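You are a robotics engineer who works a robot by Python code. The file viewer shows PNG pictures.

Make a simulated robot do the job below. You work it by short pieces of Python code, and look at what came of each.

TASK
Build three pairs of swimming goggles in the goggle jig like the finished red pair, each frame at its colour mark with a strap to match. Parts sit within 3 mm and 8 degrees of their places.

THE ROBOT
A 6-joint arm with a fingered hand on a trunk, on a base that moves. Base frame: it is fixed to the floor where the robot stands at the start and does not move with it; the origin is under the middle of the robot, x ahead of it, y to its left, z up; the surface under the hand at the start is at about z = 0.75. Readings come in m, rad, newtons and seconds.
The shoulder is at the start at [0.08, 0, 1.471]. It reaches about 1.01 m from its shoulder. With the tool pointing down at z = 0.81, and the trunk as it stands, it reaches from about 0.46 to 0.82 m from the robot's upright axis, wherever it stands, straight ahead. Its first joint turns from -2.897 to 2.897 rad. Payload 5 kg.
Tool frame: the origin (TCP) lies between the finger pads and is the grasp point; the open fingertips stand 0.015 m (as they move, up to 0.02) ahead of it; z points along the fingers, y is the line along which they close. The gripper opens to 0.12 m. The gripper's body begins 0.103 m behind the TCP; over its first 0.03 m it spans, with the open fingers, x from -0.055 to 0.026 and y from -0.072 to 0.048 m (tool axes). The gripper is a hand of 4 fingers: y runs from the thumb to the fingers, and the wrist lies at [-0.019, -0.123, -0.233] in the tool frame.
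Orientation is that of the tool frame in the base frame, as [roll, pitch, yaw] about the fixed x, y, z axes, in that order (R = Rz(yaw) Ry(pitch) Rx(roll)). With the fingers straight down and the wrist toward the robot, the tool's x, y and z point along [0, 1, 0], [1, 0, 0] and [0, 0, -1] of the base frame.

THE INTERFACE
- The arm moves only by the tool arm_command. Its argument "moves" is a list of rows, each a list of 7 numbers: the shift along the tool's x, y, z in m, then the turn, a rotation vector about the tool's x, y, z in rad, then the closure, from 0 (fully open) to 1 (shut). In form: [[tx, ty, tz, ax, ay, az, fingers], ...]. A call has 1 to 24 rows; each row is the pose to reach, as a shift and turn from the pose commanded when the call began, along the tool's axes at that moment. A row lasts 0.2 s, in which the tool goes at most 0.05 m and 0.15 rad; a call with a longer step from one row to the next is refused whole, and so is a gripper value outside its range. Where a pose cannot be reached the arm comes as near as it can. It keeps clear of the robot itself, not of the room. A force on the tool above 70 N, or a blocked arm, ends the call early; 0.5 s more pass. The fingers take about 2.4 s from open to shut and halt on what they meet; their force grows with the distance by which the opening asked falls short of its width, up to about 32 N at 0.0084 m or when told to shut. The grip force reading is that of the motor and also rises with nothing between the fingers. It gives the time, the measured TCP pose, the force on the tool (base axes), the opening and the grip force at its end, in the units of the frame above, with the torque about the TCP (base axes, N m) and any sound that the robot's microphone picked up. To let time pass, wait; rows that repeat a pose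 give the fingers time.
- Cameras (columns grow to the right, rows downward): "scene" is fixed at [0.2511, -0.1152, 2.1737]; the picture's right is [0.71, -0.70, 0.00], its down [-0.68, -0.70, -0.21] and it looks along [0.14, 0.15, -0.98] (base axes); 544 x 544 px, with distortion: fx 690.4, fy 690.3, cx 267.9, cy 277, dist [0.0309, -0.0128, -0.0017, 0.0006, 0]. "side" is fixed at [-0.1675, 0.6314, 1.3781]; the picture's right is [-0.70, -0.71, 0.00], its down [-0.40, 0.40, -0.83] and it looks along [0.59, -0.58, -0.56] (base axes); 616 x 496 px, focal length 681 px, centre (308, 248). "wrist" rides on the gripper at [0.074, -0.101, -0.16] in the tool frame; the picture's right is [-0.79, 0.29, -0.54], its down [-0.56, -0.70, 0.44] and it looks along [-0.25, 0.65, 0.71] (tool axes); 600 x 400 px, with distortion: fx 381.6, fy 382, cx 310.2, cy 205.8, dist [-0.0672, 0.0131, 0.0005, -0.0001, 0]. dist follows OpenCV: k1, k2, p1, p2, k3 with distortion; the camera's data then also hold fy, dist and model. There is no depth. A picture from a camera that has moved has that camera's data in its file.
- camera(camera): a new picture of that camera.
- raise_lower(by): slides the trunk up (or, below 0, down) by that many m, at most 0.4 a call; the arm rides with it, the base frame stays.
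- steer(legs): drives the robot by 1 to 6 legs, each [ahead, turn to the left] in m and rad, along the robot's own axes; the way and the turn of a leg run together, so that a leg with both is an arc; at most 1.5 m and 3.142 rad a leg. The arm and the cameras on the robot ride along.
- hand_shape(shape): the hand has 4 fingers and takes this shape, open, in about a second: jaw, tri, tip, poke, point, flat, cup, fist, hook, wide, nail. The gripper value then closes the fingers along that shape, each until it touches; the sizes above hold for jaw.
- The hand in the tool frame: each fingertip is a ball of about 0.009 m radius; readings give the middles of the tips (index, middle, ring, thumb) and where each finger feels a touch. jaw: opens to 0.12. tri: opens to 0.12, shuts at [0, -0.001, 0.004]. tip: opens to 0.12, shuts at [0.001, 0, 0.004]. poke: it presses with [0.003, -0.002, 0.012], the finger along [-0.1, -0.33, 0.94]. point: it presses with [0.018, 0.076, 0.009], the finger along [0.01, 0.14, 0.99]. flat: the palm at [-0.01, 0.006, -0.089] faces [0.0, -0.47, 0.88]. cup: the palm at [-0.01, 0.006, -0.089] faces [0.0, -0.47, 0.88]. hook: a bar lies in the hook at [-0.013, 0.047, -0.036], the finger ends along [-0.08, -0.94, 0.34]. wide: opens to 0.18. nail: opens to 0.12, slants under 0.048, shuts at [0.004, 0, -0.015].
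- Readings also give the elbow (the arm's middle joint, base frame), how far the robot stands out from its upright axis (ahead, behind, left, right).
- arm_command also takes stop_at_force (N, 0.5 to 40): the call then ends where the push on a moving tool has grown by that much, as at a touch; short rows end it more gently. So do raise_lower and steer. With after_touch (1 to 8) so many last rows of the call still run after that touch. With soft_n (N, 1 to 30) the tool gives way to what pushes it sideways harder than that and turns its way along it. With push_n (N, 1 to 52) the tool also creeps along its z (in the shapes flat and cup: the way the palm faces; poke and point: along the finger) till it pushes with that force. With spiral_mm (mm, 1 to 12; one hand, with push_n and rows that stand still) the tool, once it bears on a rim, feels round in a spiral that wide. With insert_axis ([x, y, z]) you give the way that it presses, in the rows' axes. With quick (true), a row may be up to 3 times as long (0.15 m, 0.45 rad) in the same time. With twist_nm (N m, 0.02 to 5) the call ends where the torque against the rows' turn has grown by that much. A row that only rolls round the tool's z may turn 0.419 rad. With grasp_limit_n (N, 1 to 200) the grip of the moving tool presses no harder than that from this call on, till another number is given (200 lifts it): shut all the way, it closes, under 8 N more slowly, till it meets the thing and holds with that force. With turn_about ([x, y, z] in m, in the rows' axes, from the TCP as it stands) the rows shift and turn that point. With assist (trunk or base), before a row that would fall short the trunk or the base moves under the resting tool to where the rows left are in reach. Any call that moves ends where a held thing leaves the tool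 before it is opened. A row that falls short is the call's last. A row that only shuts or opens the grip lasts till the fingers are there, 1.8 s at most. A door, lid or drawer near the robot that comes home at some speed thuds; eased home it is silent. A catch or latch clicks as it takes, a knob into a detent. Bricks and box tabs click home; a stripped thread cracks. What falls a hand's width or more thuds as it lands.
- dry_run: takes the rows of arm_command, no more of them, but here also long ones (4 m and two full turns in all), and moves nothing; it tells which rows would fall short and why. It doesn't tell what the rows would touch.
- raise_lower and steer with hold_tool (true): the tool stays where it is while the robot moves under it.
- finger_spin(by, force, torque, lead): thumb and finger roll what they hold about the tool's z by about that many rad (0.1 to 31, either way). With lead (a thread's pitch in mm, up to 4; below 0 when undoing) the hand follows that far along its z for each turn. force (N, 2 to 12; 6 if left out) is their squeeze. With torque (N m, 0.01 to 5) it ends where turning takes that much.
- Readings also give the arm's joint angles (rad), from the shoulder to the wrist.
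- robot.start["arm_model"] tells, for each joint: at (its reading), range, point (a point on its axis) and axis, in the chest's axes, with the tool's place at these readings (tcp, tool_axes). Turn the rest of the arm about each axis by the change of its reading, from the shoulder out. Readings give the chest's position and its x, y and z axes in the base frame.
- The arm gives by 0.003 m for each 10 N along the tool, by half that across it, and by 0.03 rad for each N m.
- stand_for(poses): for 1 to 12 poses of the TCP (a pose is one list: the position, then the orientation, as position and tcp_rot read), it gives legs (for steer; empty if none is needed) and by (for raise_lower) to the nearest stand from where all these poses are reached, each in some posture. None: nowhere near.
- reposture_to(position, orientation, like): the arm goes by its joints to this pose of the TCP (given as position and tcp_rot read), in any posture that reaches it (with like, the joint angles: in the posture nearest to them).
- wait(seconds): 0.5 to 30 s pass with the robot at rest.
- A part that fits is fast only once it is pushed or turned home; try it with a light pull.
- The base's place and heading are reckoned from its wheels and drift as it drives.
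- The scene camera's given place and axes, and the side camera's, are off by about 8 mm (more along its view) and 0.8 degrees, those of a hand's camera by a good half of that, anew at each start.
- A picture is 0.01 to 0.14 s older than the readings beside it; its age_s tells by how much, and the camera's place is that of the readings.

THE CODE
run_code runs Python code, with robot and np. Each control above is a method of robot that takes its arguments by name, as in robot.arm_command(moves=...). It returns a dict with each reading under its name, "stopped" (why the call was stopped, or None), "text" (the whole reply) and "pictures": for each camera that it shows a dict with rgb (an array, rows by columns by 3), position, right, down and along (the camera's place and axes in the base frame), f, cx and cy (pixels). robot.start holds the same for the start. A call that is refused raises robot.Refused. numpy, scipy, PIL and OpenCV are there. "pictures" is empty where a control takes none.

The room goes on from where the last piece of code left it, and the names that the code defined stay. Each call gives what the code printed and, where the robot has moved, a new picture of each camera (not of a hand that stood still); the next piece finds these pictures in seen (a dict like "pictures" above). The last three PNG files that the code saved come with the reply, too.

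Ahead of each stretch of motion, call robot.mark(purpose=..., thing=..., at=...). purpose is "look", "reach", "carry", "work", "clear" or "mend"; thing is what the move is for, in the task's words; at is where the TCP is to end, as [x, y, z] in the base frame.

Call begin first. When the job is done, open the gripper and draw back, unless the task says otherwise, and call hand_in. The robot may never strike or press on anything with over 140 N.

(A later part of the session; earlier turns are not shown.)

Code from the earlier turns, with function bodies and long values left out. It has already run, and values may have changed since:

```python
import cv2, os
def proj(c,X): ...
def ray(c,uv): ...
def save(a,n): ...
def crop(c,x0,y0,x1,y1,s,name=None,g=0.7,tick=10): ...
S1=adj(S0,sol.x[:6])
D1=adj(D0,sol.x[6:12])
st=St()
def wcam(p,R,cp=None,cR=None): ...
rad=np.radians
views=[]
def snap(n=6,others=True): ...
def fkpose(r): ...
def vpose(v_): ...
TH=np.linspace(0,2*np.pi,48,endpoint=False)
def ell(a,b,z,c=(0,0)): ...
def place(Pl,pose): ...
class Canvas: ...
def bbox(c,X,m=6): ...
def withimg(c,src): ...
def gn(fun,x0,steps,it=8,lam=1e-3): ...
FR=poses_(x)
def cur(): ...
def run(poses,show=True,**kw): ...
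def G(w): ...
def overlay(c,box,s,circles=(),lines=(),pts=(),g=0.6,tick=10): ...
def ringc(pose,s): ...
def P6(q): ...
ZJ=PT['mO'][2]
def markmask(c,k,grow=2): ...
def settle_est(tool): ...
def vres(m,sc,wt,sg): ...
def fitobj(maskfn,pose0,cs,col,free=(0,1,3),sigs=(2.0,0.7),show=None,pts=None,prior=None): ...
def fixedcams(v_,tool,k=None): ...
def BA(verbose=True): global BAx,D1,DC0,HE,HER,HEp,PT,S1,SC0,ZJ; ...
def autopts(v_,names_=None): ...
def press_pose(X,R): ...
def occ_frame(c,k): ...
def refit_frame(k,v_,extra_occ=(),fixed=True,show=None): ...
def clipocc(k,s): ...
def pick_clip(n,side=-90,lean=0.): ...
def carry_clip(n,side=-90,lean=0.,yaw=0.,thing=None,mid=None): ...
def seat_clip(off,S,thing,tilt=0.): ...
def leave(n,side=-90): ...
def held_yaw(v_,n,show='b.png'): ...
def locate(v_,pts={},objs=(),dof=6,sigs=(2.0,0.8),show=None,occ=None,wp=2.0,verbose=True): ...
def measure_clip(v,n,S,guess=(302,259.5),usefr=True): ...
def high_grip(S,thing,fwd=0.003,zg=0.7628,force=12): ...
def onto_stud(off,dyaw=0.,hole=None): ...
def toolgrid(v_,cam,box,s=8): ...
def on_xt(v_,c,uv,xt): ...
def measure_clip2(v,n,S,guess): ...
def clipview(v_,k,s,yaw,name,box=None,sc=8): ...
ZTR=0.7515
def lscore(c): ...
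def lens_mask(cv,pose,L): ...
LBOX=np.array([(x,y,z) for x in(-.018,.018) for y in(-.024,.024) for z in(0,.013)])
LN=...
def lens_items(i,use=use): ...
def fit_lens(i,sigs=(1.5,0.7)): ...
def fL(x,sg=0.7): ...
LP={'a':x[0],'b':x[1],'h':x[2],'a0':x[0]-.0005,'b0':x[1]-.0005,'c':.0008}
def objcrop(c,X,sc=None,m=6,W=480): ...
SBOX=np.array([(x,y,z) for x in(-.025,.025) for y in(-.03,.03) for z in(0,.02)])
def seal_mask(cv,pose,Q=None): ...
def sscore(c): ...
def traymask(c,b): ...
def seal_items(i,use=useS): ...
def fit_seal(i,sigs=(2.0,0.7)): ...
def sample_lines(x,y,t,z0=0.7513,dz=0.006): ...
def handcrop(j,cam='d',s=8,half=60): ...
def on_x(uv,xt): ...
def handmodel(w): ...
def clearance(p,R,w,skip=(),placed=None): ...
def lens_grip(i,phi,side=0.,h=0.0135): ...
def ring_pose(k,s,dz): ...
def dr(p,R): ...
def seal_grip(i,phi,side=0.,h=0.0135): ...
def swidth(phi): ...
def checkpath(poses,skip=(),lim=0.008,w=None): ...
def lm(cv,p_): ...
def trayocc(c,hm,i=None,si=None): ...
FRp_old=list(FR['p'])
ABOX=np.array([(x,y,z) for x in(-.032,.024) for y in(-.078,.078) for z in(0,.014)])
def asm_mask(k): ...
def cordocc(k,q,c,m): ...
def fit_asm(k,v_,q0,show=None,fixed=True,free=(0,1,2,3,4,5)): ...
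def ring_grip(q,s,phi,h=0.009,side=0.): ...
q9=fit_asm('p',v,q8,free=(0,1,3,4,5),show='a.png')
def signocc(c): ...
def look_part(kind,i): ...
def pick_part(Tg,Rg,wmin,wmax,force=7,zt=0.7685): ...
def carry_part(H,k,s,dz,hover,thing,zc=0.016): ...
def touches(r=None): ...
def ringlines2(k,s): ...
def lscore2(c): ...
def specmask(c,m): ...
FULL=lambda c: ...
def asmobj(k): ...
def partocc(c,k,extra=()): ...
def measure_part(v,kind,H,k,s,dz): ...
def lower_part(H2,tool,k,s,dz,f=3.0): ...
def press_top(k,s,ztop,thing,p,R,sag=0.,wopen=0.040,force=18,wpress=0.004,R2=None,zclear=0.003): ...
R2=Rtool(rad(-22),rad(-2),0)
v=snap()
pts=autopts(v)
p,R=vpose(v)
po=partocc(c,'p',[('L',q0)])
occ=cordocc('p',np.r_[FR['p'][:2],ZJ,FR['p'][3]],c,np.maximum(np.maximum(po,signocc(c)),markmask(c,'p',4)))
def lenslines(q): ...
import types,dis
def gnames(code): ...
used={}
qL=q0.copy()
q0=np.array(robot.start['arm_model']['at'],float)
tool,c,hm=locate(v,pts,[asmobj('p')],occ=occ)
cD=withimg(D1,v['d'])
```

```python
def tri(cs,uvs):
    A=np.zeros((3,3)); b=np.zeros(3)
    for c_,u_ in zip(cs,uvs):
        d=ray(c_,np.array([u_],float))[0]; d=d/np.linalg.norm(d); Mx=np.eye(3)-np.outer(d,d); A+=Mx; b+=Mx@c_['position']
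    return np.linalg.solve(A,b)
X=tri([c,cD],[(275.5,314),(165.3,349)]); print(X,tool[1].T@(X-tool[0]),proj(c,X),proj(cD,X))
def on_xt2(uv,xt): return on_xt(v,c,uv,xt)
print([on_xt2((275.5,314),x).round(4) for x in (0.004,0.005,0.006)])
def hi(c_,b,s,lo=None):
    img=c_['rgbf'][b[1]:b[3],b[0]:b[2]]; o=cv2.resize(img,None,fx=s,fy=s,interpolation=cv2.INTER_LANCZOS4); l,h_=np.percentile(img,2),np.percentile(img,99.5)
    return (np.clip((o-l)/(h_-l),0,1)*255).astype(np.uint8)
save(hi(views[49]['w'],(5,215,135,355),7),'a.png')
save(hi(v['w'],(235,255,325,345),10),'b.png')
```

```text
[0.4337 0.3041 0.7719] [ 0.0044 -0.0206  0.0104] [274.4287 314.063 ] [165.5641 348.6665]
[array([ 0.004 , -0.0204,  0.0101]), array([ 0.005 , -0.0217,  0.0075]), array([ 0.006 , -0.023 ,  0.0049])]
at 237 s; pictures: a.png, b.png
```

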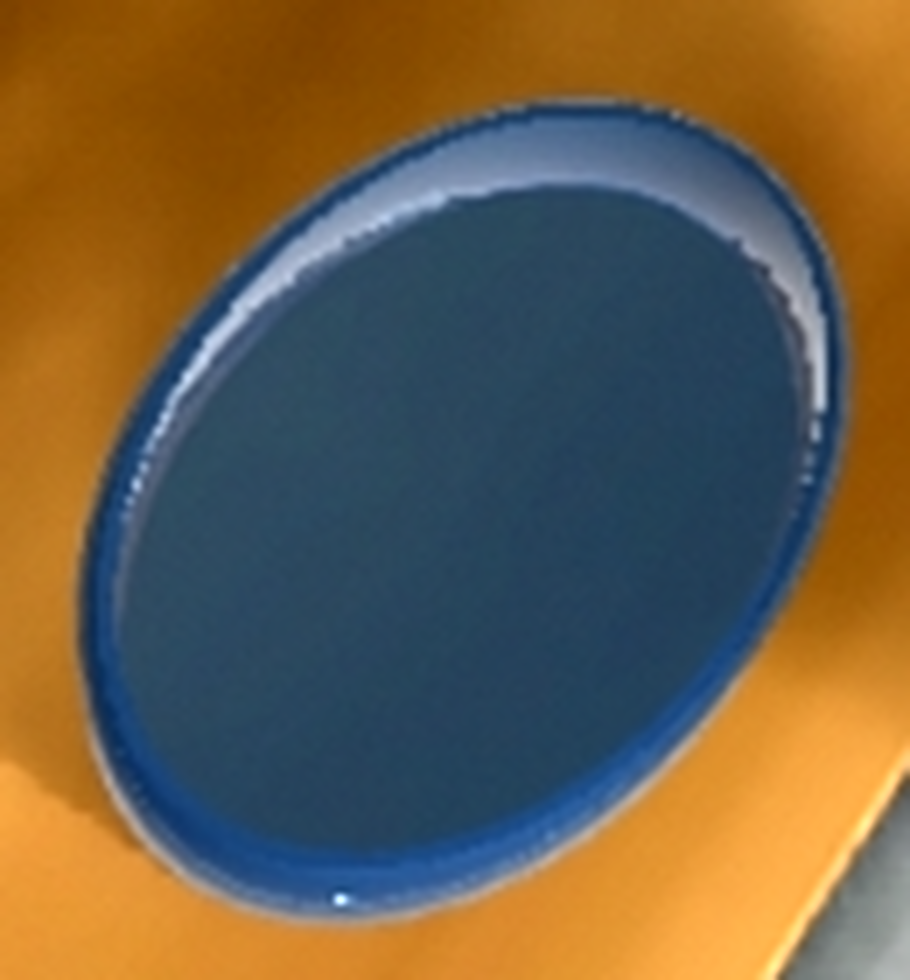

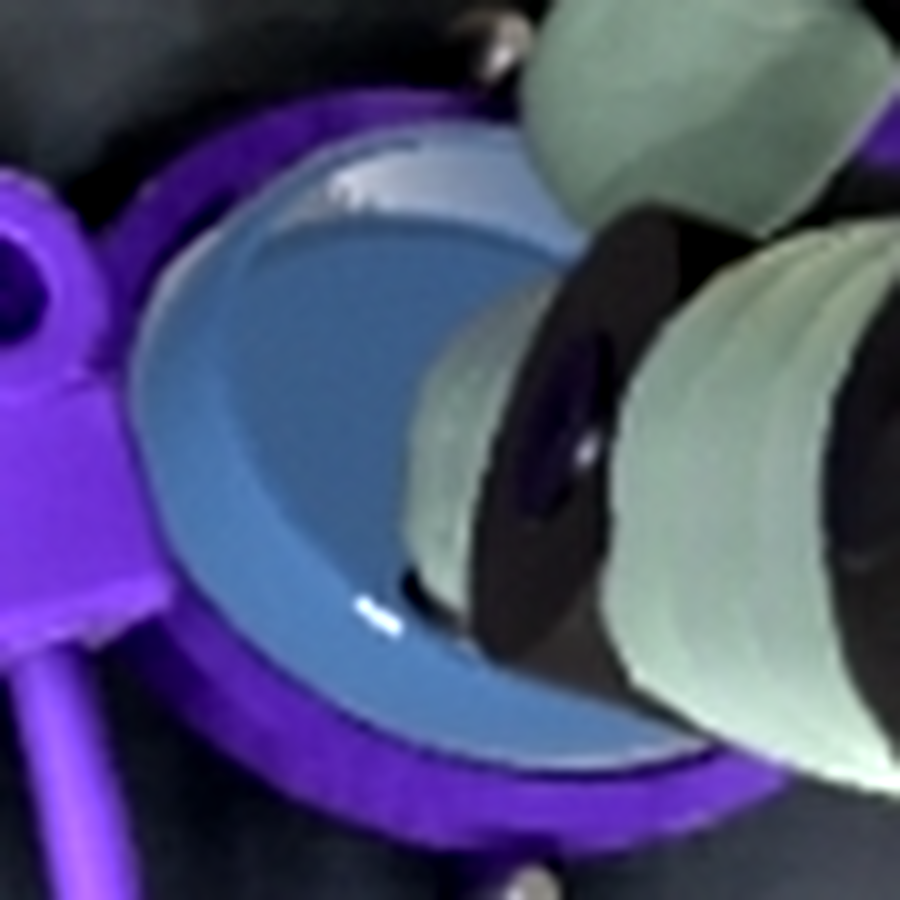

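```python
R=R2; pc=np.array([0.4485,0.2925,0.7833-0.0095]); st.est=(pc,R)
C=ring_pose('p',1,0)[:2]; IT=np.array([0.002,0.0098,0.0128]); Tq=np.r_[C,0.7705]-R@IT; Tq[0]-=0.0015
robot.mark(purpose='work',thing='lens',at=list(Tq))
up=0.7865
r=run([(np.r_[pc[:2],0.781],R,st.g),(np.r_[pc[:2]*.8+Tq[:2]*.2,up],R,st.g),(np.r_[pc[:2]*.2+Tq[:2]*.8,up+0.0005],R,st.g),(np.r_[Tq[:2],up-0.001],R,st.g)])
p=np.r_[Tq[:2],up-0.001]; st.est=(p,R)
r=run([(p,R,st.g)]*10,push_n=28)
v=snap(); save(crop(v['w'],215,210,385,370,6,None,0.5),'b.png')
```

```text
t 237.9 pos [0.4329 0.2929 0.7843] rot [177.73  -0.06  68.07] F [-0.7, -0.6, 0.1] T [-0.01, 0.03, 0.04] w 0.0049 ff 0.0 stopped None
    fingertips: [[0.0023, 0.0123, 0.005], [-0.0113, -0.0048, -0.0566], [-0.0334, -0.008, -0.0664], [0.0006, -0.0125, 0.0032]]
    joints allow a turn about the tool's z of: [1.745, -3.491]
   target [0.4351 0.2934 0.7855] meas [0.4337 0.2924 0.7844] rot err deg [ 0.03 -0.26  0.11]
t 240.4 pos [0.4355 0.2929 0.7773] rot [176.93  -0.69  67.84] F [-6.8, -5.2, 26.3] T [-0.07, -0.27, -0.09] w 0.0077 ff 5.4 stopped None
    mean force: [-3.89, -4.11, 21.39]
    fingertips: [[0.0024, 0.0107, 0.0043], [-0.0113, -0.0048, -0.0566], [-0.0334, -0.008, -0.0664], [-0.0008, -0.0131, 0.0038]]
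    touch: [[0.0059, 0.0132, 0.015], -, -, [-0.0047, -0.0104, 0.0111]]
    joints allow a turn about the tool's z of: [1.571, -3.142]
   target [0.4351 0.2934 0.7855] meas [0.4352 0.2926 0.7769] rot err deg [ 0.24 -1.32 -0.1 ]
at 240 s; pictures: scene, wrist, side, b.png
```

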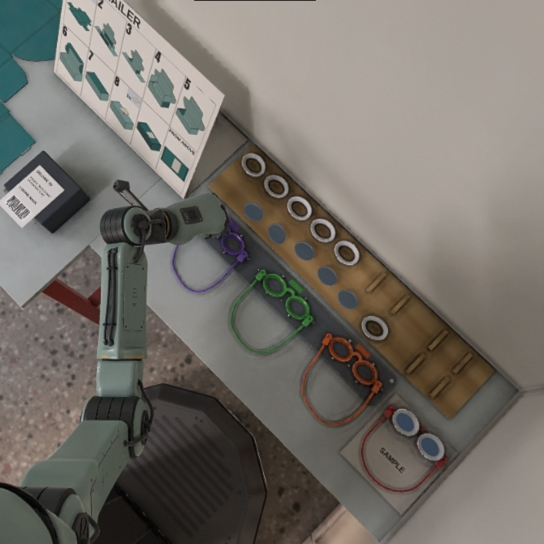

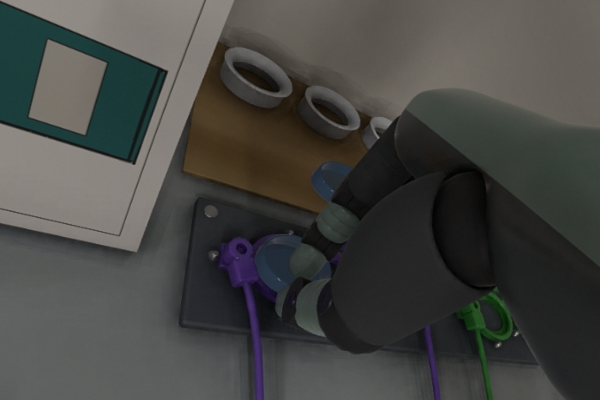

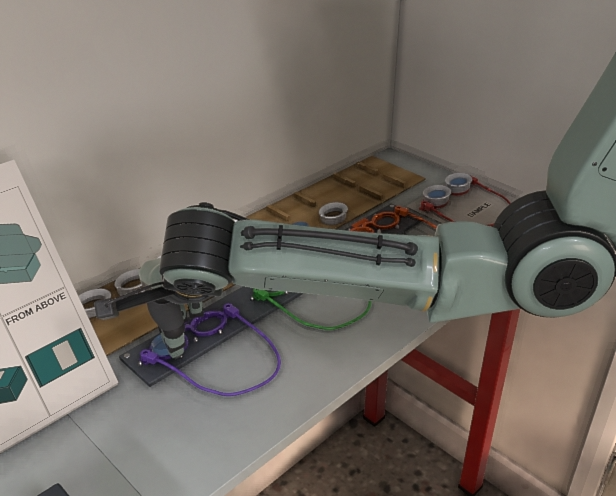

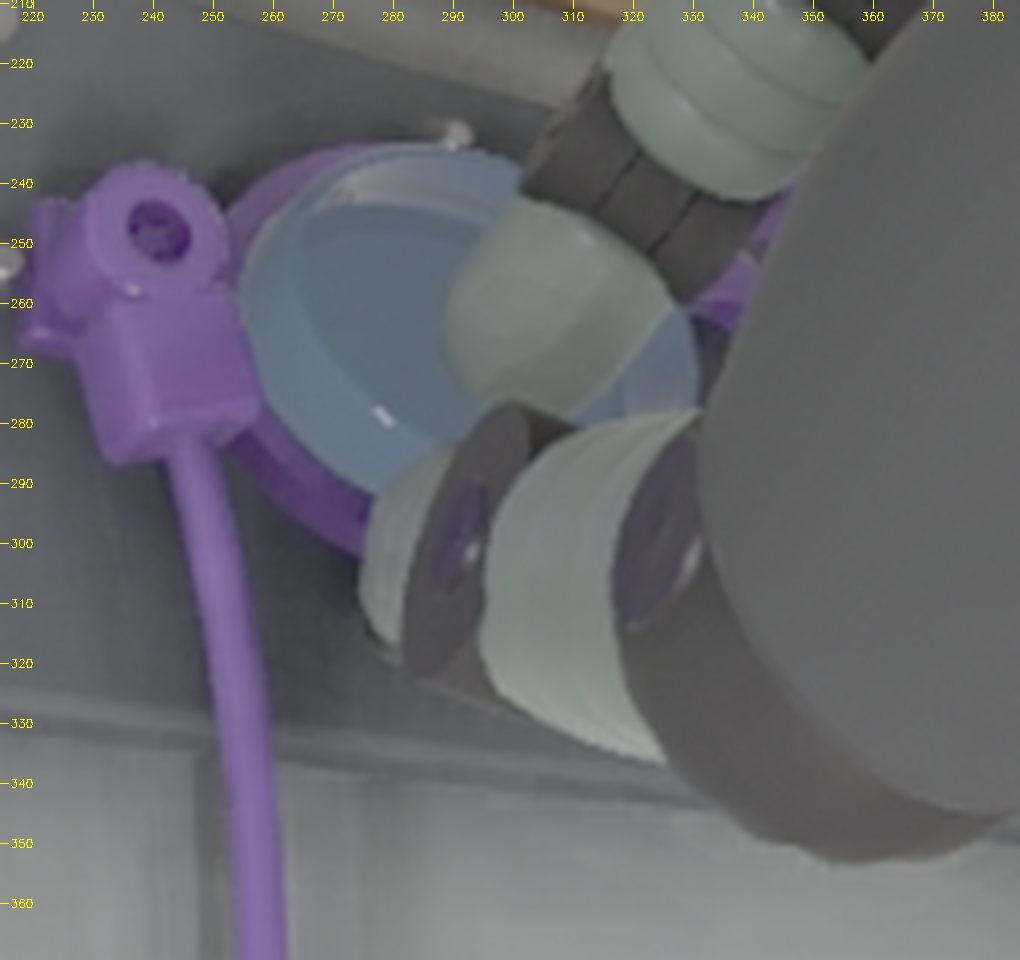

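```python
v['p'],v['R']=st.m
pts=autopts(v); print(pts); p,R=vpose(v); c=withimg(wcam(p,R,HEp,HER),v['w'])
po=partocc(c,'p',[('L',qL)]); occ=cordocc('p',np.r_[FR['p'][:2],ZJ,FR['p'][3]],c,np.maximum(np.maximum(po,signocc(c)),markmask(c,'p',4)))
tool,c,hm=locate(v,pts,[asmobj('p')],occ=occ)
def hiov(c_,b,s,lines=(),gm=0.8):
    img=c_['rgbf'][b[1]:b[3],b[0]:b[2]]; o=cv2.resize(img,None,fx=s,fy=s,interpolation=cv2.INTER_LANCZOS4); l,h_=np.percentile(img,1),np.percentile(img,99)
    o=(np.clip((o-l)/(h_-l),0,1)**gm*255).astype(np.uint8).copy()
    for L_,col in lines:
        u=(proj(c_,np.array(L_))-np.array(b[:2])+.5)*s
        for x_,y_ in u: cv2.circle(o,(int(round(x_)),int(round(y_))),1,col,-1)
    return o
# empty ring, frame held at a known pose
jj=[i for i,v_ in enumerate(views) if abs(v_['p'][2]-0.7518)<0.0005 and abs(v_['p'][0]-0.4144)<0.001]; print(jj)
v_=views[47]; c_=v_['c']; Pq=P6(np.r_[FRp_old[:2],ZJ,FRp_old[3]]); cs_=(0,.033)
b=[int(x) for x in bbox(c_,place(ell(.028,.022,.003,cs_),Pq),6)]
save(hiov(c_,b,9,[(place(ell(.0273,.0212,.006,cs_),Pq),(255,255,0)),(place(ell(.0226,.0166,.0015,cs_),Pq),(0,255,0)),(place(ell(.0191,.0131,.0015,cs_),Pq),(0,255,255)),(place(ell(.0191,.0131,0,cs_),Pq),(255,0,0)),(place(ell(.0226,.0166,.006,cs_),Pq),(255,255,255))]),'a.png')
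P_=P6(qL); b=[int(x) for x in bbox(c,place(LBOX,P_),6)]
save(hiov(c,b,9,[(place(ell(LP['a'],LP['b'],LP['h']),P_),(255,255,0)),(place(ell(LP['a'],LP['b'],0.0045),P_),(0,255,0)),(ringlines2('p',1)[0],(255,255,255))]),'b.png')
```

```text
{'pL': (213.01, 254.56), 'pTL': (288.77, 233.7), 'gBL': (497.96, 344.63), 'scrL': (210.54, 211.03)}
locate d [ 0.0001 -0.0003  0.0001 -0.0004 -0.0003  0.0016] tool [0.4353 0.2921 0.7769] pt res [[0.7, -1.5], [1.0, -1.5], [-0.1, -1.2], [-0.2, -0.2]]
[66, 67]
at 240 s; pictures: a.png, b.png
```

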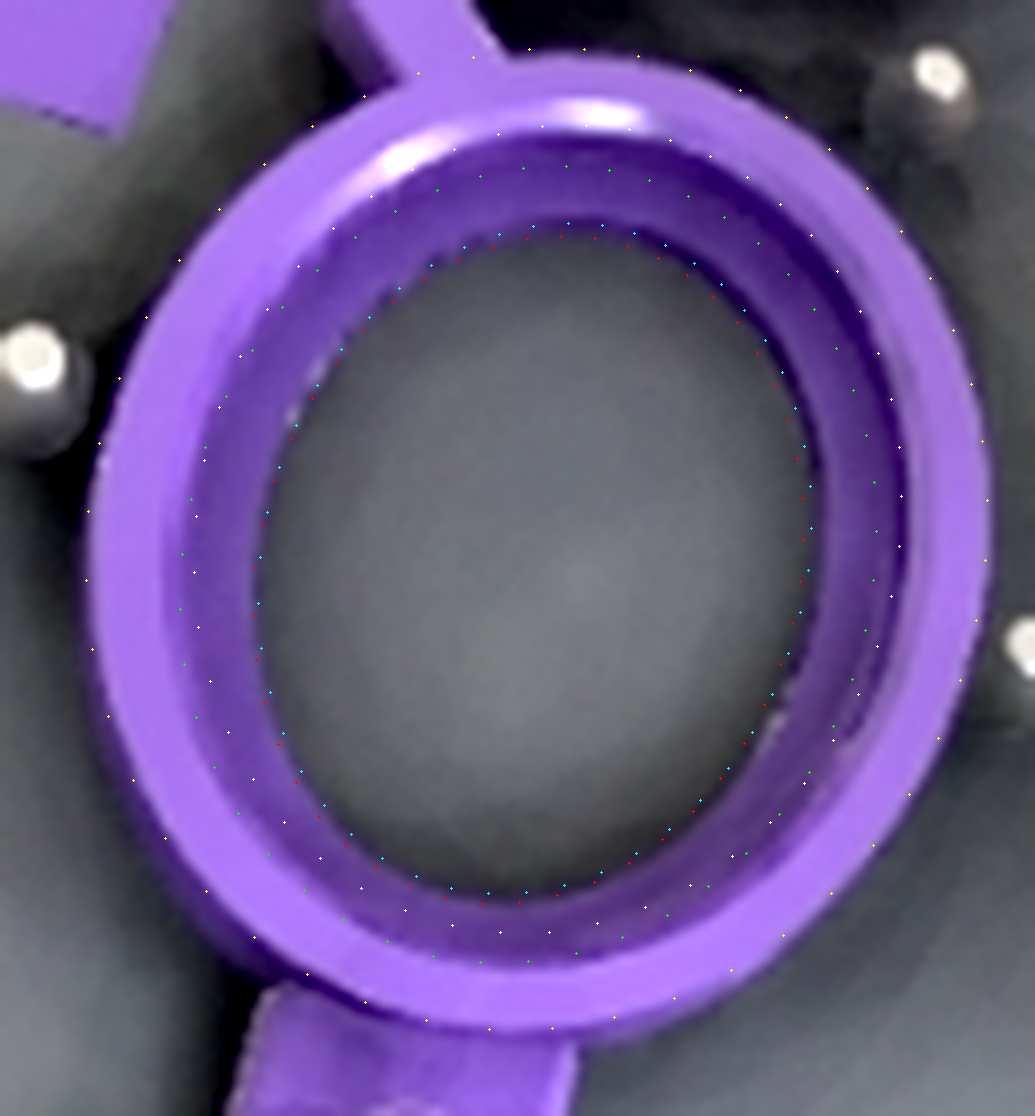

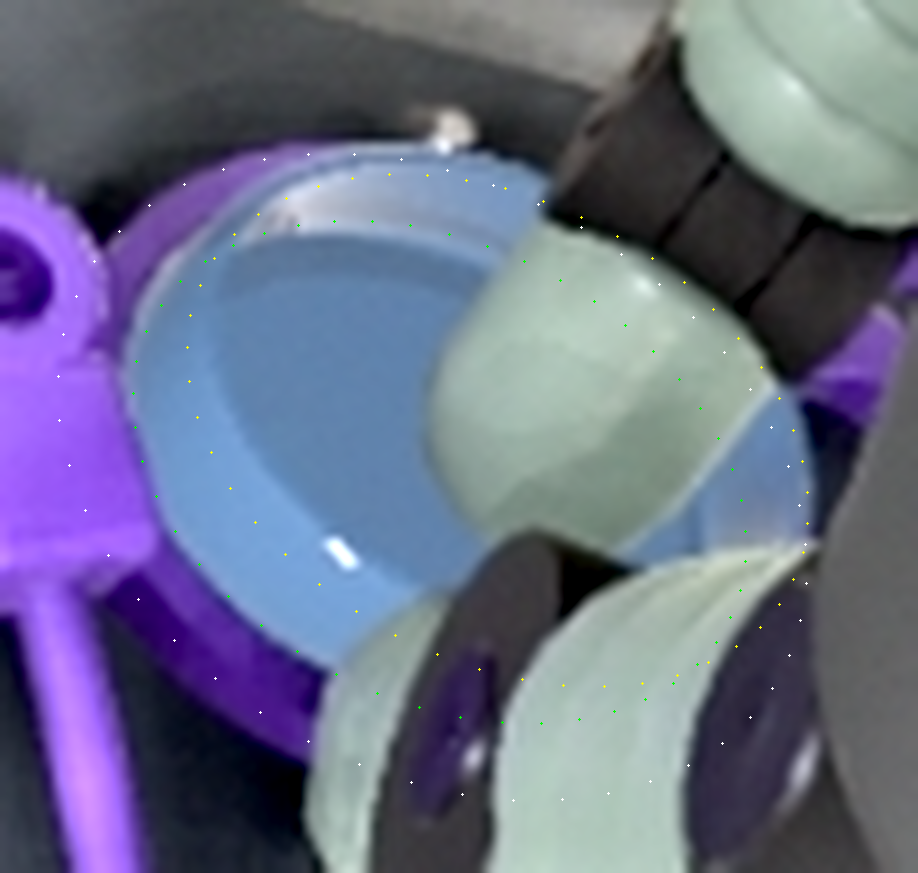

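```python
from scipy.ndimage import map_coordinates
def edge_offsets(c_,X,angs,chan,sign,span=4.0):
    # X: (n,3) closed curve; returns offset (px, outward +) of strongest edge along the image normal
    u=proj(c_,X); t=np.roll(u,-1,0)-np.roll(u,1,0); n_=np.c_[t[:,1],-t[:,0]]; n_/=np.linalg.norm(n_,axis=1)[:,None]
    if ((u-u.mean(0))*n_).sum()<0: n_=-n_
    ss=np.arange(-span,span+.01,0.1); out=[]
    for i in angs:
        pr=map_coordinates(chan,[u[i,1]+ss*n_[i,1],u[i,0]+ss*n_[i,0]],order=3); g_=sign*np.gradient(pr); j=g_.argmax(); out.append(u[i]+ss[j]*n_[i])
    return np.array(out)
def far_idx(c_,C,half=50):
    d=C[:2]-c_['position'][:2]; a0=np.arctan2(d[1],d[0]); return [i for i,t in enumerate(TH) if abs((t-a0+np.pi)%(2*np.pi)-np.pi)<rad(half)]
def curve_dist(c_,X,U):
    u=proj(c_,X); a=u; b=np.roll(u,-1,0); out=[]
    for p_ in U:
        t=np.clip(((p_-a)*(b-a)).sum(1)/((b-a)**2).sum(1),0,1); q_=a+t[:,None]*(b-a); d=np.linalg.norm(q_-p_,axis=1); j=d.argmin()
        out.append(d[j]*np.sign(np.linalg.norm(p_-u.mean(0))-np.linalg.norm(q_[j]-u.mean(0))))
    return np.array(out)
from scipy.optimize import least_squares
obsF=[]
for j,i in [(41,2),(48,2),(48,1),(42,2),(42,3),(20,3),(16,1),(17,1),(37,5),(37,4),(35,5)]:
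    c_=views[j]['c']; q_=fitobj(lm,LN[i],[(c_,views[j]['hm'])],lscore,pts=LBOX,prior=[.003,.003,.003,.05,1,1]) if 'hm' in views[j] else np.array(LN[i])
    X=place(ell(.0208,.0148,0.002),P6(q_)); u=proj(c_,X)
    if u.min()<6: continue
    idx=far_idx(c_,np.array(q_[:3])-0,45); ch_=cv2.GaussianBlur(c_['rgbf'][...,2],(0,0),0.6)
    U=edge_offsets(c_,X,idx,ch_,+1,3.5); obsF.append((c_,q_,U)); print(j,i,curve_dist(c_,X,U).round(1))
fF=lambda x:np.concatenate([curve_dist(c_,place(ell(x[0]+.006,x[0],x[1]),P6(q_)),U) for c_,q_,U in obsF])
sol=least_squares(fF,[.0148,.002],x_scale=.001,loss='soft_l1',f_scale=0.4); print(sol.x,np.abs(sol.fun).mean()); LF=sol.x
```

```text
41 2 [-0.6 -0.7 -0.3 -2.3 -0.5 -0.6 -0.4 -0.1 -0.2 -0.2 -0.3 -2.3]
48 2 [ 1.   0.1 -0.3 -2.  -1.6 -2.2 -1.8 -1.8 -1.6 -0.3 -0.4 -0.2]
48 1 [1.7 1.  0.4 0.5 0.4 0.5 0.5 0.6 1.5 1.8 2.7 3.3]
42 2 [3.5 2.5 1.4 0.7 0.5 0.4 0.4 0.3 0.3 0.7 0.5 0.5]
42 3 [-1.4 -1.8 -1.4 -1.  -1.4 -1.6 -0.8 -0.4 -0.4  0.1  0.  -0.1]
20 3 [-0.7 -0.4 -0.4 -1.4 -1.5 -1.4 -0.4 -0.5 -0.7 -0.6 -0.3 -1.1]
16 1 [ 0.   0.1 -0.1 -0.1 -0.1 -0.2  0.3  0.2  0.3  0.  -0.1 -0.2]
17 1 [ 0.1  0.3  0.3 -0.1  0.  -0.5 -0.2 -0.3 -0.2 -0.4  0.  -0.2]
37 5 [-0.2 -1.4 -1.6 -1.5 -1.5 -1.6 -1.1 -1.  -1.  -0.4 -0.3  0.1]
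37 4 [ 0.7  0.4  0.1  0.3 -0.1  0.   0.5  0.1  0.2  0.5  0.3  0.8]
35 5 [ 0.2  0.2  0.  -0.4 -0.2  0.  -0.1  0.8  0.1  0.2  0.2  0.5]
[0.0159 0.0002] 0.46959289389629433
at 240 s; pictures: none, as the robot has not moved
```

```python
R=R2; pc=np.array([0.4340,0.2922,0.7769-0.0135]); st.est=(pc,R)
IT2=np.array([0.003,0.0225,0.015]); Tq=np.r_[C,0.7626]-R@IT2; print(Tq)
robot.mark(purpose='work',thing='lens',at=list(Tq))
zq=0.7795
r=run([(np.r_[pc[:2],0.771],R,G(0.008)),(np.r_[pc[:2]*.85+Tq[:2]*.15,0.778],R,G(0.011)),(np.r_[pc[:2]*.4+Tq[:2]*.6,zq],R,G(0.018)),(np.r_[Tq[:2],zq],R,G(0.024))])
v=snap(); pts=autopts(v); print(pts); p,R=vpose(v); c=withimg(wcam(p,R,HEp,HER),v['w'])
tool,c,hm=locate(v,pts)
P_=P6(qL); b=[int(x) for x in bbox(c,place(SBOX,P_),6)]
def ov(c_,b,s,lines):
    o=hiov(c_,b,s)
    for L_,col in lines:
        u=(proj(c_,np.array(L_))-np.array(b[:2])+.5)*s
        for x_,y_ in u: cv2.circle(o,(int(round(x_)),int(round(y_))),2,col,-1)
    return o
LL=[(place(ell(LP['a'],LP['b'],LP['h']),P_),(255,255,0)),(place(ell(.0219,.0159,0.0002),P_),(0,255,0)),(ringlines2('p',1)[0],(255,255,255))]
save(ov(c,b,8,LL),'a.png'); save(ov(withimg(D1,v['d']),(140,320,200,368),16,LL),'b.png')
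```

```text
[0.4244 0.2972 0.7768]
t 241.7 pos [0.4258 0.2976 0.7788] rot [177.73  -0.17  68.07] F [0.0, -0.3, -0.7] T [0.04, 0.04, 0.03] w 0.0246 ff 0.1 stopped None
    fingertips: [[0.0006, 0.0208, 0.0048], [-0.011, -0.0039, -0.0557], [-0.0329, -0.0091, -0.0647], [-0.0002, -0.0214, 0.0035]]
    joints allow a turn about the tool's z of: [1.745, -3.491]
   target [0.4244 0.2972 0.7795] meas [0.4258 0.2972 0.779 ] rot err deg [ 0.03 -0.29  0.11]
{'pL': (223.0, 241.48), 'pTL': (296.0, 221.99), 'gBL': (495.05, 335.03), 'scrL': (219.55, 200.18)}
locate d [ 0.0011  0.0002 -0.0002 -0.0001  0.0001  0.0012] tool [0.4265 0.2973 0.779 ] pt res [[0.2, -0.7], [-0.5, 0.4], [-0.0, -0.9], [0.2, 0.3]]
at 242 s; pictures: scene, wrist, side, a.png, b.png
```

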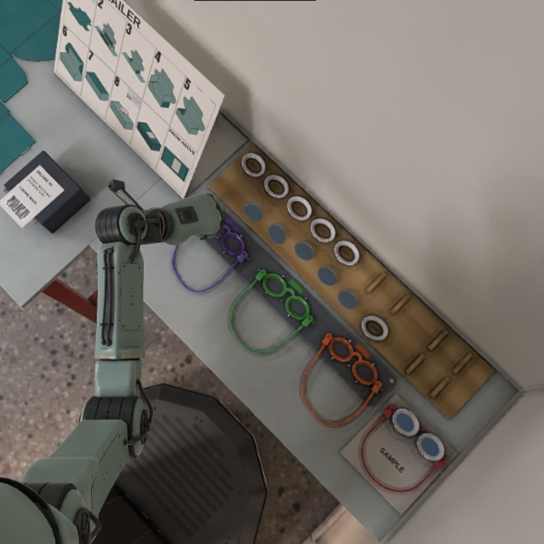

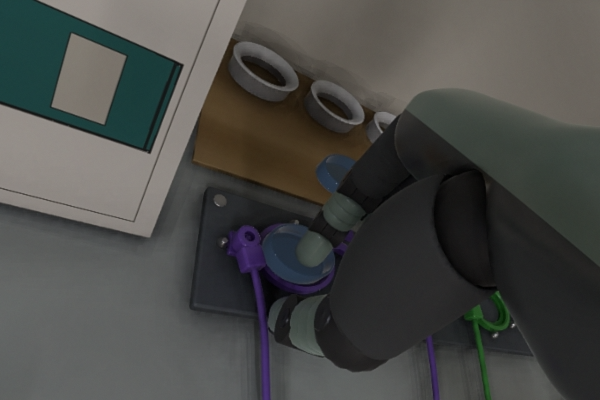

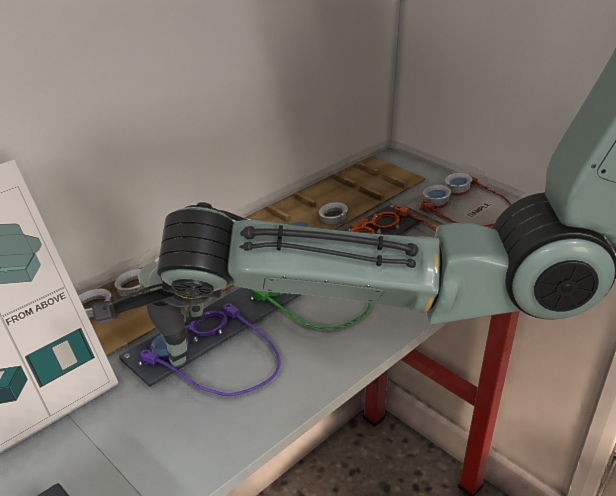

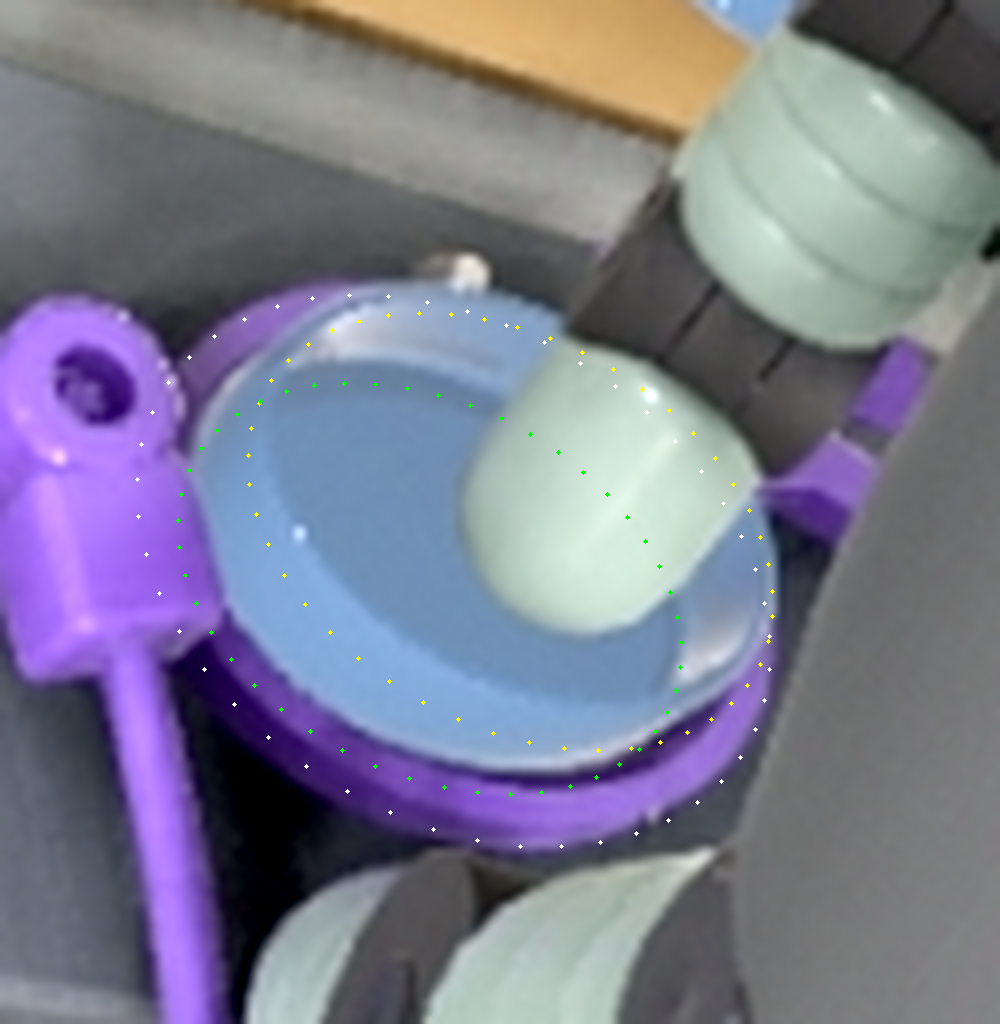

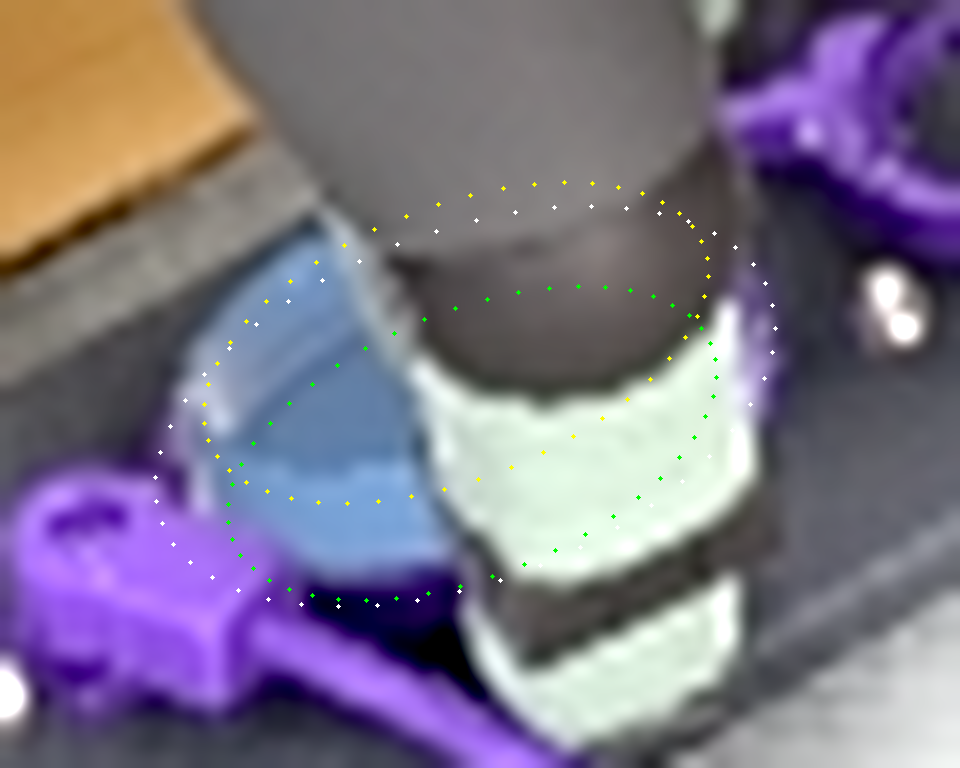

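```python
cD=withimg(D1,v['d']); cS=withimg(S1,v['s'])
po=partocc(c,'p',[('L',np.r_[qL[:2],qL[2]+0.003,qL[3:]])])
for zf in (ZJ,ZJ+0.0015):
    cs=[(c,np.maximum.reduce([v['hm'],markmask(c,'p'),po]))]; cs=[(c_,cordocc('p',np.r_[FR['p'][:2],ZJ,0],c_,m_)) for c_,m_ in cs]
    for c_,m_ in fixedcams(v,tool,'p'):
        cvv=Canvas(c_,(0,0,c_['rgb'].shape[1],c_['rgb'].shape[0])); m2=cv2.dilate((cvv.down(lens_mask(cvv,P6(np.r_[qL[:2],qL[2]+0.002,0]),LP))>0.2).astype(np.uint8),np.ones((3,3),np.uint8)); cs.append((c_,cordocc('p',np.r_[FR['p'][:2],ZJ,0],c_,np.maximum(m_,m2))))
    qf=fitobj(asm_mask('p'),np.r_[FR['p'][:2],zf,FR['p'][3]],cs,'p',pts=ABOX,show='c.png'); print('frame',zf,ringc(list(qf[:4]),1),np.degrees(qf[3]))
m=FULL(c).down(lens_mask(FULL(c),P6(np.r_[qL[:2],qL[2]+0.003,0]),LP)); oc=np.maximum(v['hm'],specmask(c,m)); cv2.circle(oc,(246,262),13,1,-1)
for dz in (0.002,0.003,0.004):
    q=fitobj(lm,np.r_[qL[:2],qL[2]+dz,qL[3]],[(c,oc)],lscore2,pts=LBOX,show='b.png',prior=[.003,.003,.003,.2,1,1]); print('lens',dz,q[:3],np.degrees(q[3]))
# tray height from lenses
for i in (1,2,3,4):
    its=lens_items(i,[0,1,16,17,20,21,41,42,48,54,61,62,63,64,65,66])
    f=lambda x:np.concatenate([vres(cv.down(lens_mask(cv,[x[0],x[1],x[2],LN[i][3]],dict(LP,h=x[3]))),sc,wt,0.7) for j,cv,sc,wt in its])
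    x,_=gn(f,[LN[i][0],LN[i][1],ZTR,LP['h']],[.0003]*4,5); print(i,[t[0] for t in its],x)
```

```text
frame 0.7562408703826446 [0.4483 0.2906 0.7562] -0.7668425114584878
frame 0.7577408703826446 [0.4475 0.2912 0.7577] -0.737988904644629
lens 0.002 [0.4486 0.2912 0.7597] 3.238454615770705
lens 0.003 [0.448  0.2918 0.7607] 2.672780113623478
lens 0.004 [0.4475 0.2924 0.7617] 3.926199802770879
1 [0, 16, 17, 54, 61, 62, 63, 64, 65, 66] [0.5274 0.2453 0.7527 0.0108]
2 [16, 17, 41, 48, 54, 61, 62, 63, 64, 65, 66] [0.5285 0.1762 0.7526 0.0113]
3 [1, 20, 21, 41, 42, 48, 62, 63, 64, 65, 66] [0.5423 0.1088 0.7524 0.0109]
4 [1, 20, 21, 41, 42, 48] [0.5378 0.0372 0.7522 0.011 ]
at 242 s; pictures: c.png, b.png
```

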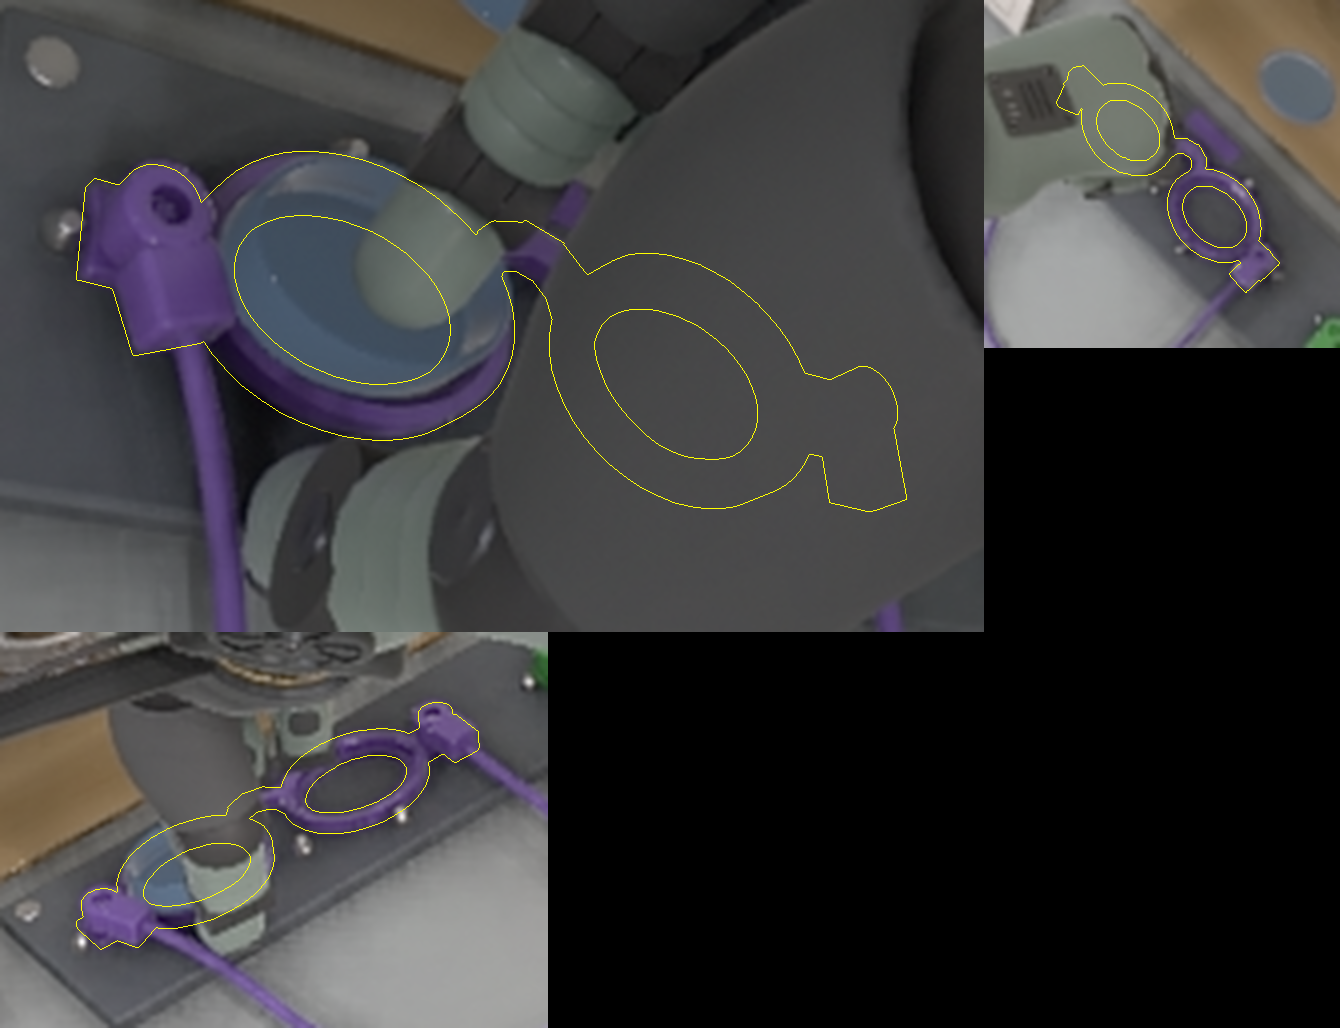

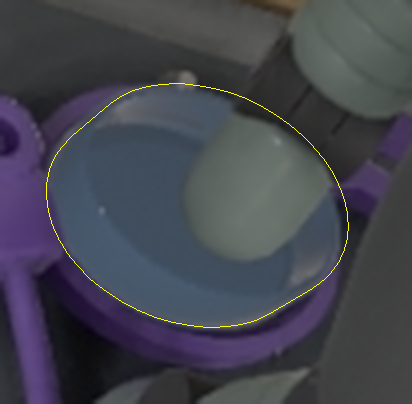

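```python
v_=views[66]; c_=v_['c']; qq=fit_asm('p',v_,q9); Pq=P6(qq); print(qq)
def profile(c_,Pq,ang,z=0.006,s=1):
    ds=np.arange(-0.016,0.004,0.0001); n_=np.array([np.cos(ang)/.0212,np.sin(ang)/.0273,0]); n_/=np.linalg.norm(n_)
    X0=np.array([.0212*np.cos(ang),s*.033+.0273*np.sin(ang),z]); Xl=X0+ds[:,None]*n_; u=proj(c_,place(Xl,Pq))
    cam=Pq[1].T@(c_['position']-Pq[0]); d=X0-cam; k_=(d@n_)/(-d[2])   # apparent outward shift per unit depth is -k
    return ds*1000,map_coordinates(c_['rgbf'].mean(-1),[u[:,1],u[:,0]],order=3),k_
import matplotlib
```

```text
[ 0.4266  0.26    0.7622 -0.3426  0.0819 -0.0504]
Traceback (most recent call last):
  File "code164", line 7, in <module>
    import matplotlib
ModuleNotFoundError: No module named 'matplotlib'
at 242 s; pictures: none, as the robot has not moved
```

```python
def unwrap(c_,Pq,s=1):
    angs=np.radians(np.arange(0,360,1.)); rows=[]; ks=[]
    for a_ in angs:
        ds,pr,k_=profile(c_,Pq,a_,s=s); rows.append(pr); ks.append(k_)
    A=np.array(rows).T[::-1]; l,h_=np.percentile(A,1),np.percentile(A,97); o=(np.clip((A-l)/(h_-l),0,1)*255).astype(np.uint8)
    o=cv2.cvtColor(cv2.resize(o,None,fx=3.5,fy=3,interpolation=cv2.INTER_LINEAR),cv2.COLOR_GRAY2RGB)
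    for d in range(-15,4): y_=int((3.95-d)*30); cv2.line(o,(0,y_),(10,y_),(255,255,0),1); cv2.putText(o,str(d),(12,y_+4),0,0.4,(255,255,0),1)
    for a_ in range(0,360,30): cv2.putText(o,'%.2f'%ks[a_],(int(a_*3.5),14),0,0.4,(255,255,0),1)
    return o,np.array(ks)
o,ks=unwrap(c_,Pq)
def drawcurve(o,r_,depth,col):
    for a_ in range(0,360,4): cv2.circle(o,(int(a_*3.5),int((3.95-(r_-ks[a_]*depth))*30)),1,col,-1)
drawcurve(o,-4.6,4.5,(0,255,0)); drawcurve(o,-4.6,3,(255,0,0)); drawcurve(o,-4.6,1.5,(0,128,255)); drawcurve(o,-8.1,6,(255,0,255)); drawcurve(o,-8.1,4.5,(0,255,255))
save(o,'a.png')
```

```text
at 242 s; pictures: a.png
```

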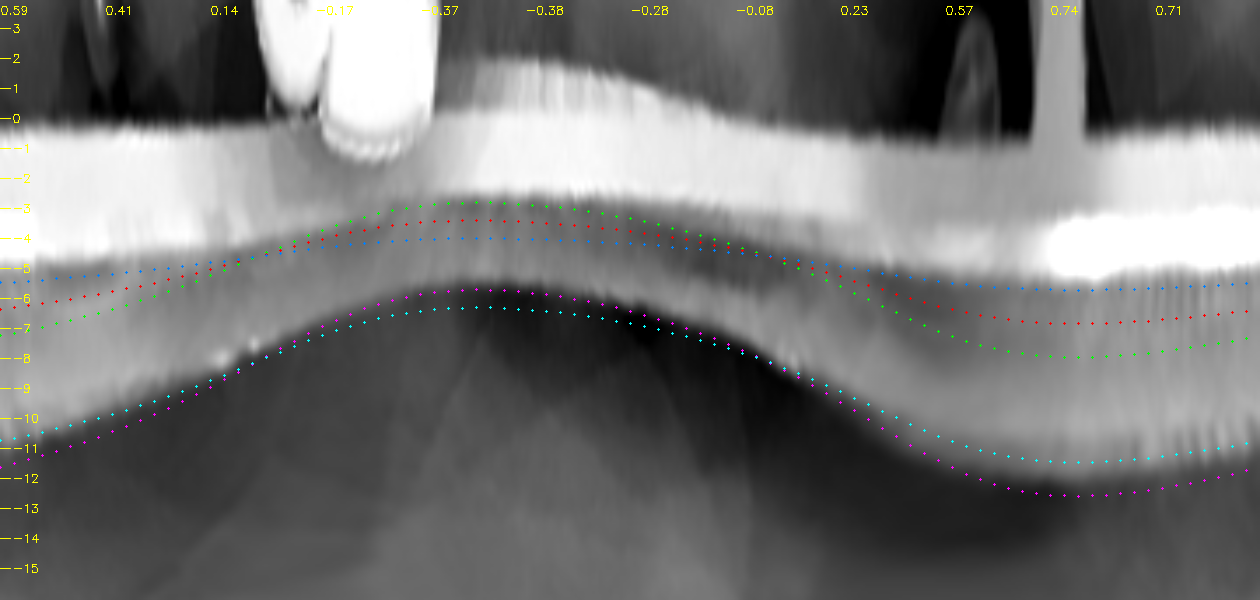

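```python
settle_est(tool); p,R=cur(); 
comp=np.array([-0.0055,-0.003,0])
r=run([(p+comp*f_,R,st.g) for f_ in (0.1,0.35,0.6,0.8,0.92,1,1,1,1,1)],push_n=38)
print(r['text'])
v=snap(); save(crop(v['w'],215,190,385,350,6,None,0.5),'b.png')
```

```text
t 244.2 pos [0.4252 0.2978 0.7765] rot [175.38  -1.6   68.01] F [-0.1, -0.3, 38.6] T [-0.14, -0.88, -0.05] w 0.025 ff 0.1 stopped None
    mean force: [0.19, -0.71, 38.17]
    fingertips: [[0.0012, 0.02, 0.0054], [-0.011, -0.0039, -0.0557], [-0.0329, -0.0091, -0.0647], [0.0007, -0.0217, 0.0027]]
    touch: [[0.0043, 0.0218, 0.0147], -, -, -]
    joints allow a turn about the tool's z of: [1.571, -3.316]
   target [0.421  0.2943 0.779 ] meas [0.425  0.2971 0.7763] rot err deg [ 0.47 -2.92  0.02]
t: 244.2
position: [0.4252, 0.2978, 0.7765]
tcp_rot: [3.061, -0.028, 1.187]
contact_force: [-0.1, -0.3, 38.6]
mean force: [0.19, -0.71, 38.17]
torque: [-0.14, -0.88, -0.05]
gripper_width: 0.025
finger_force: 0.1
shape: tip
fingertips: [[0.0012, 0.02, 0.0054], [-0.011, -0.0039, -0.0557], [-0.0329, -0.0091, -0.0647], [0.0007, -0.0217, 0.0027]]
touch: [[0.0043, 0.0218, 0.0147], -, -, -]
joint angles: [-0.805, 0.183, 0.0, 1.497, -0.667, -1.389, 1.223]
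elbow: [0.0517, 0.0792, 0.998]
joints allow a turn about the tool's z of: [1.571, -3.316]
trunk travel left (down, up): [-0.67, 0.17]
robot x, y, heading: [-0.104, 0.0012, 0.003]
stands out: [0.584, 0.296, 0.429, 0.338]
chest position: [-0.1117, -0.0017, 1.3905]
chest axes: [[1.0, 0.0013, 0.0031], [-0.0013, 1.0, 0.0016], [-0.0031, -0.0017, 1.0]]
at 244 s; pictures: scene, wrist, side, b.png
```

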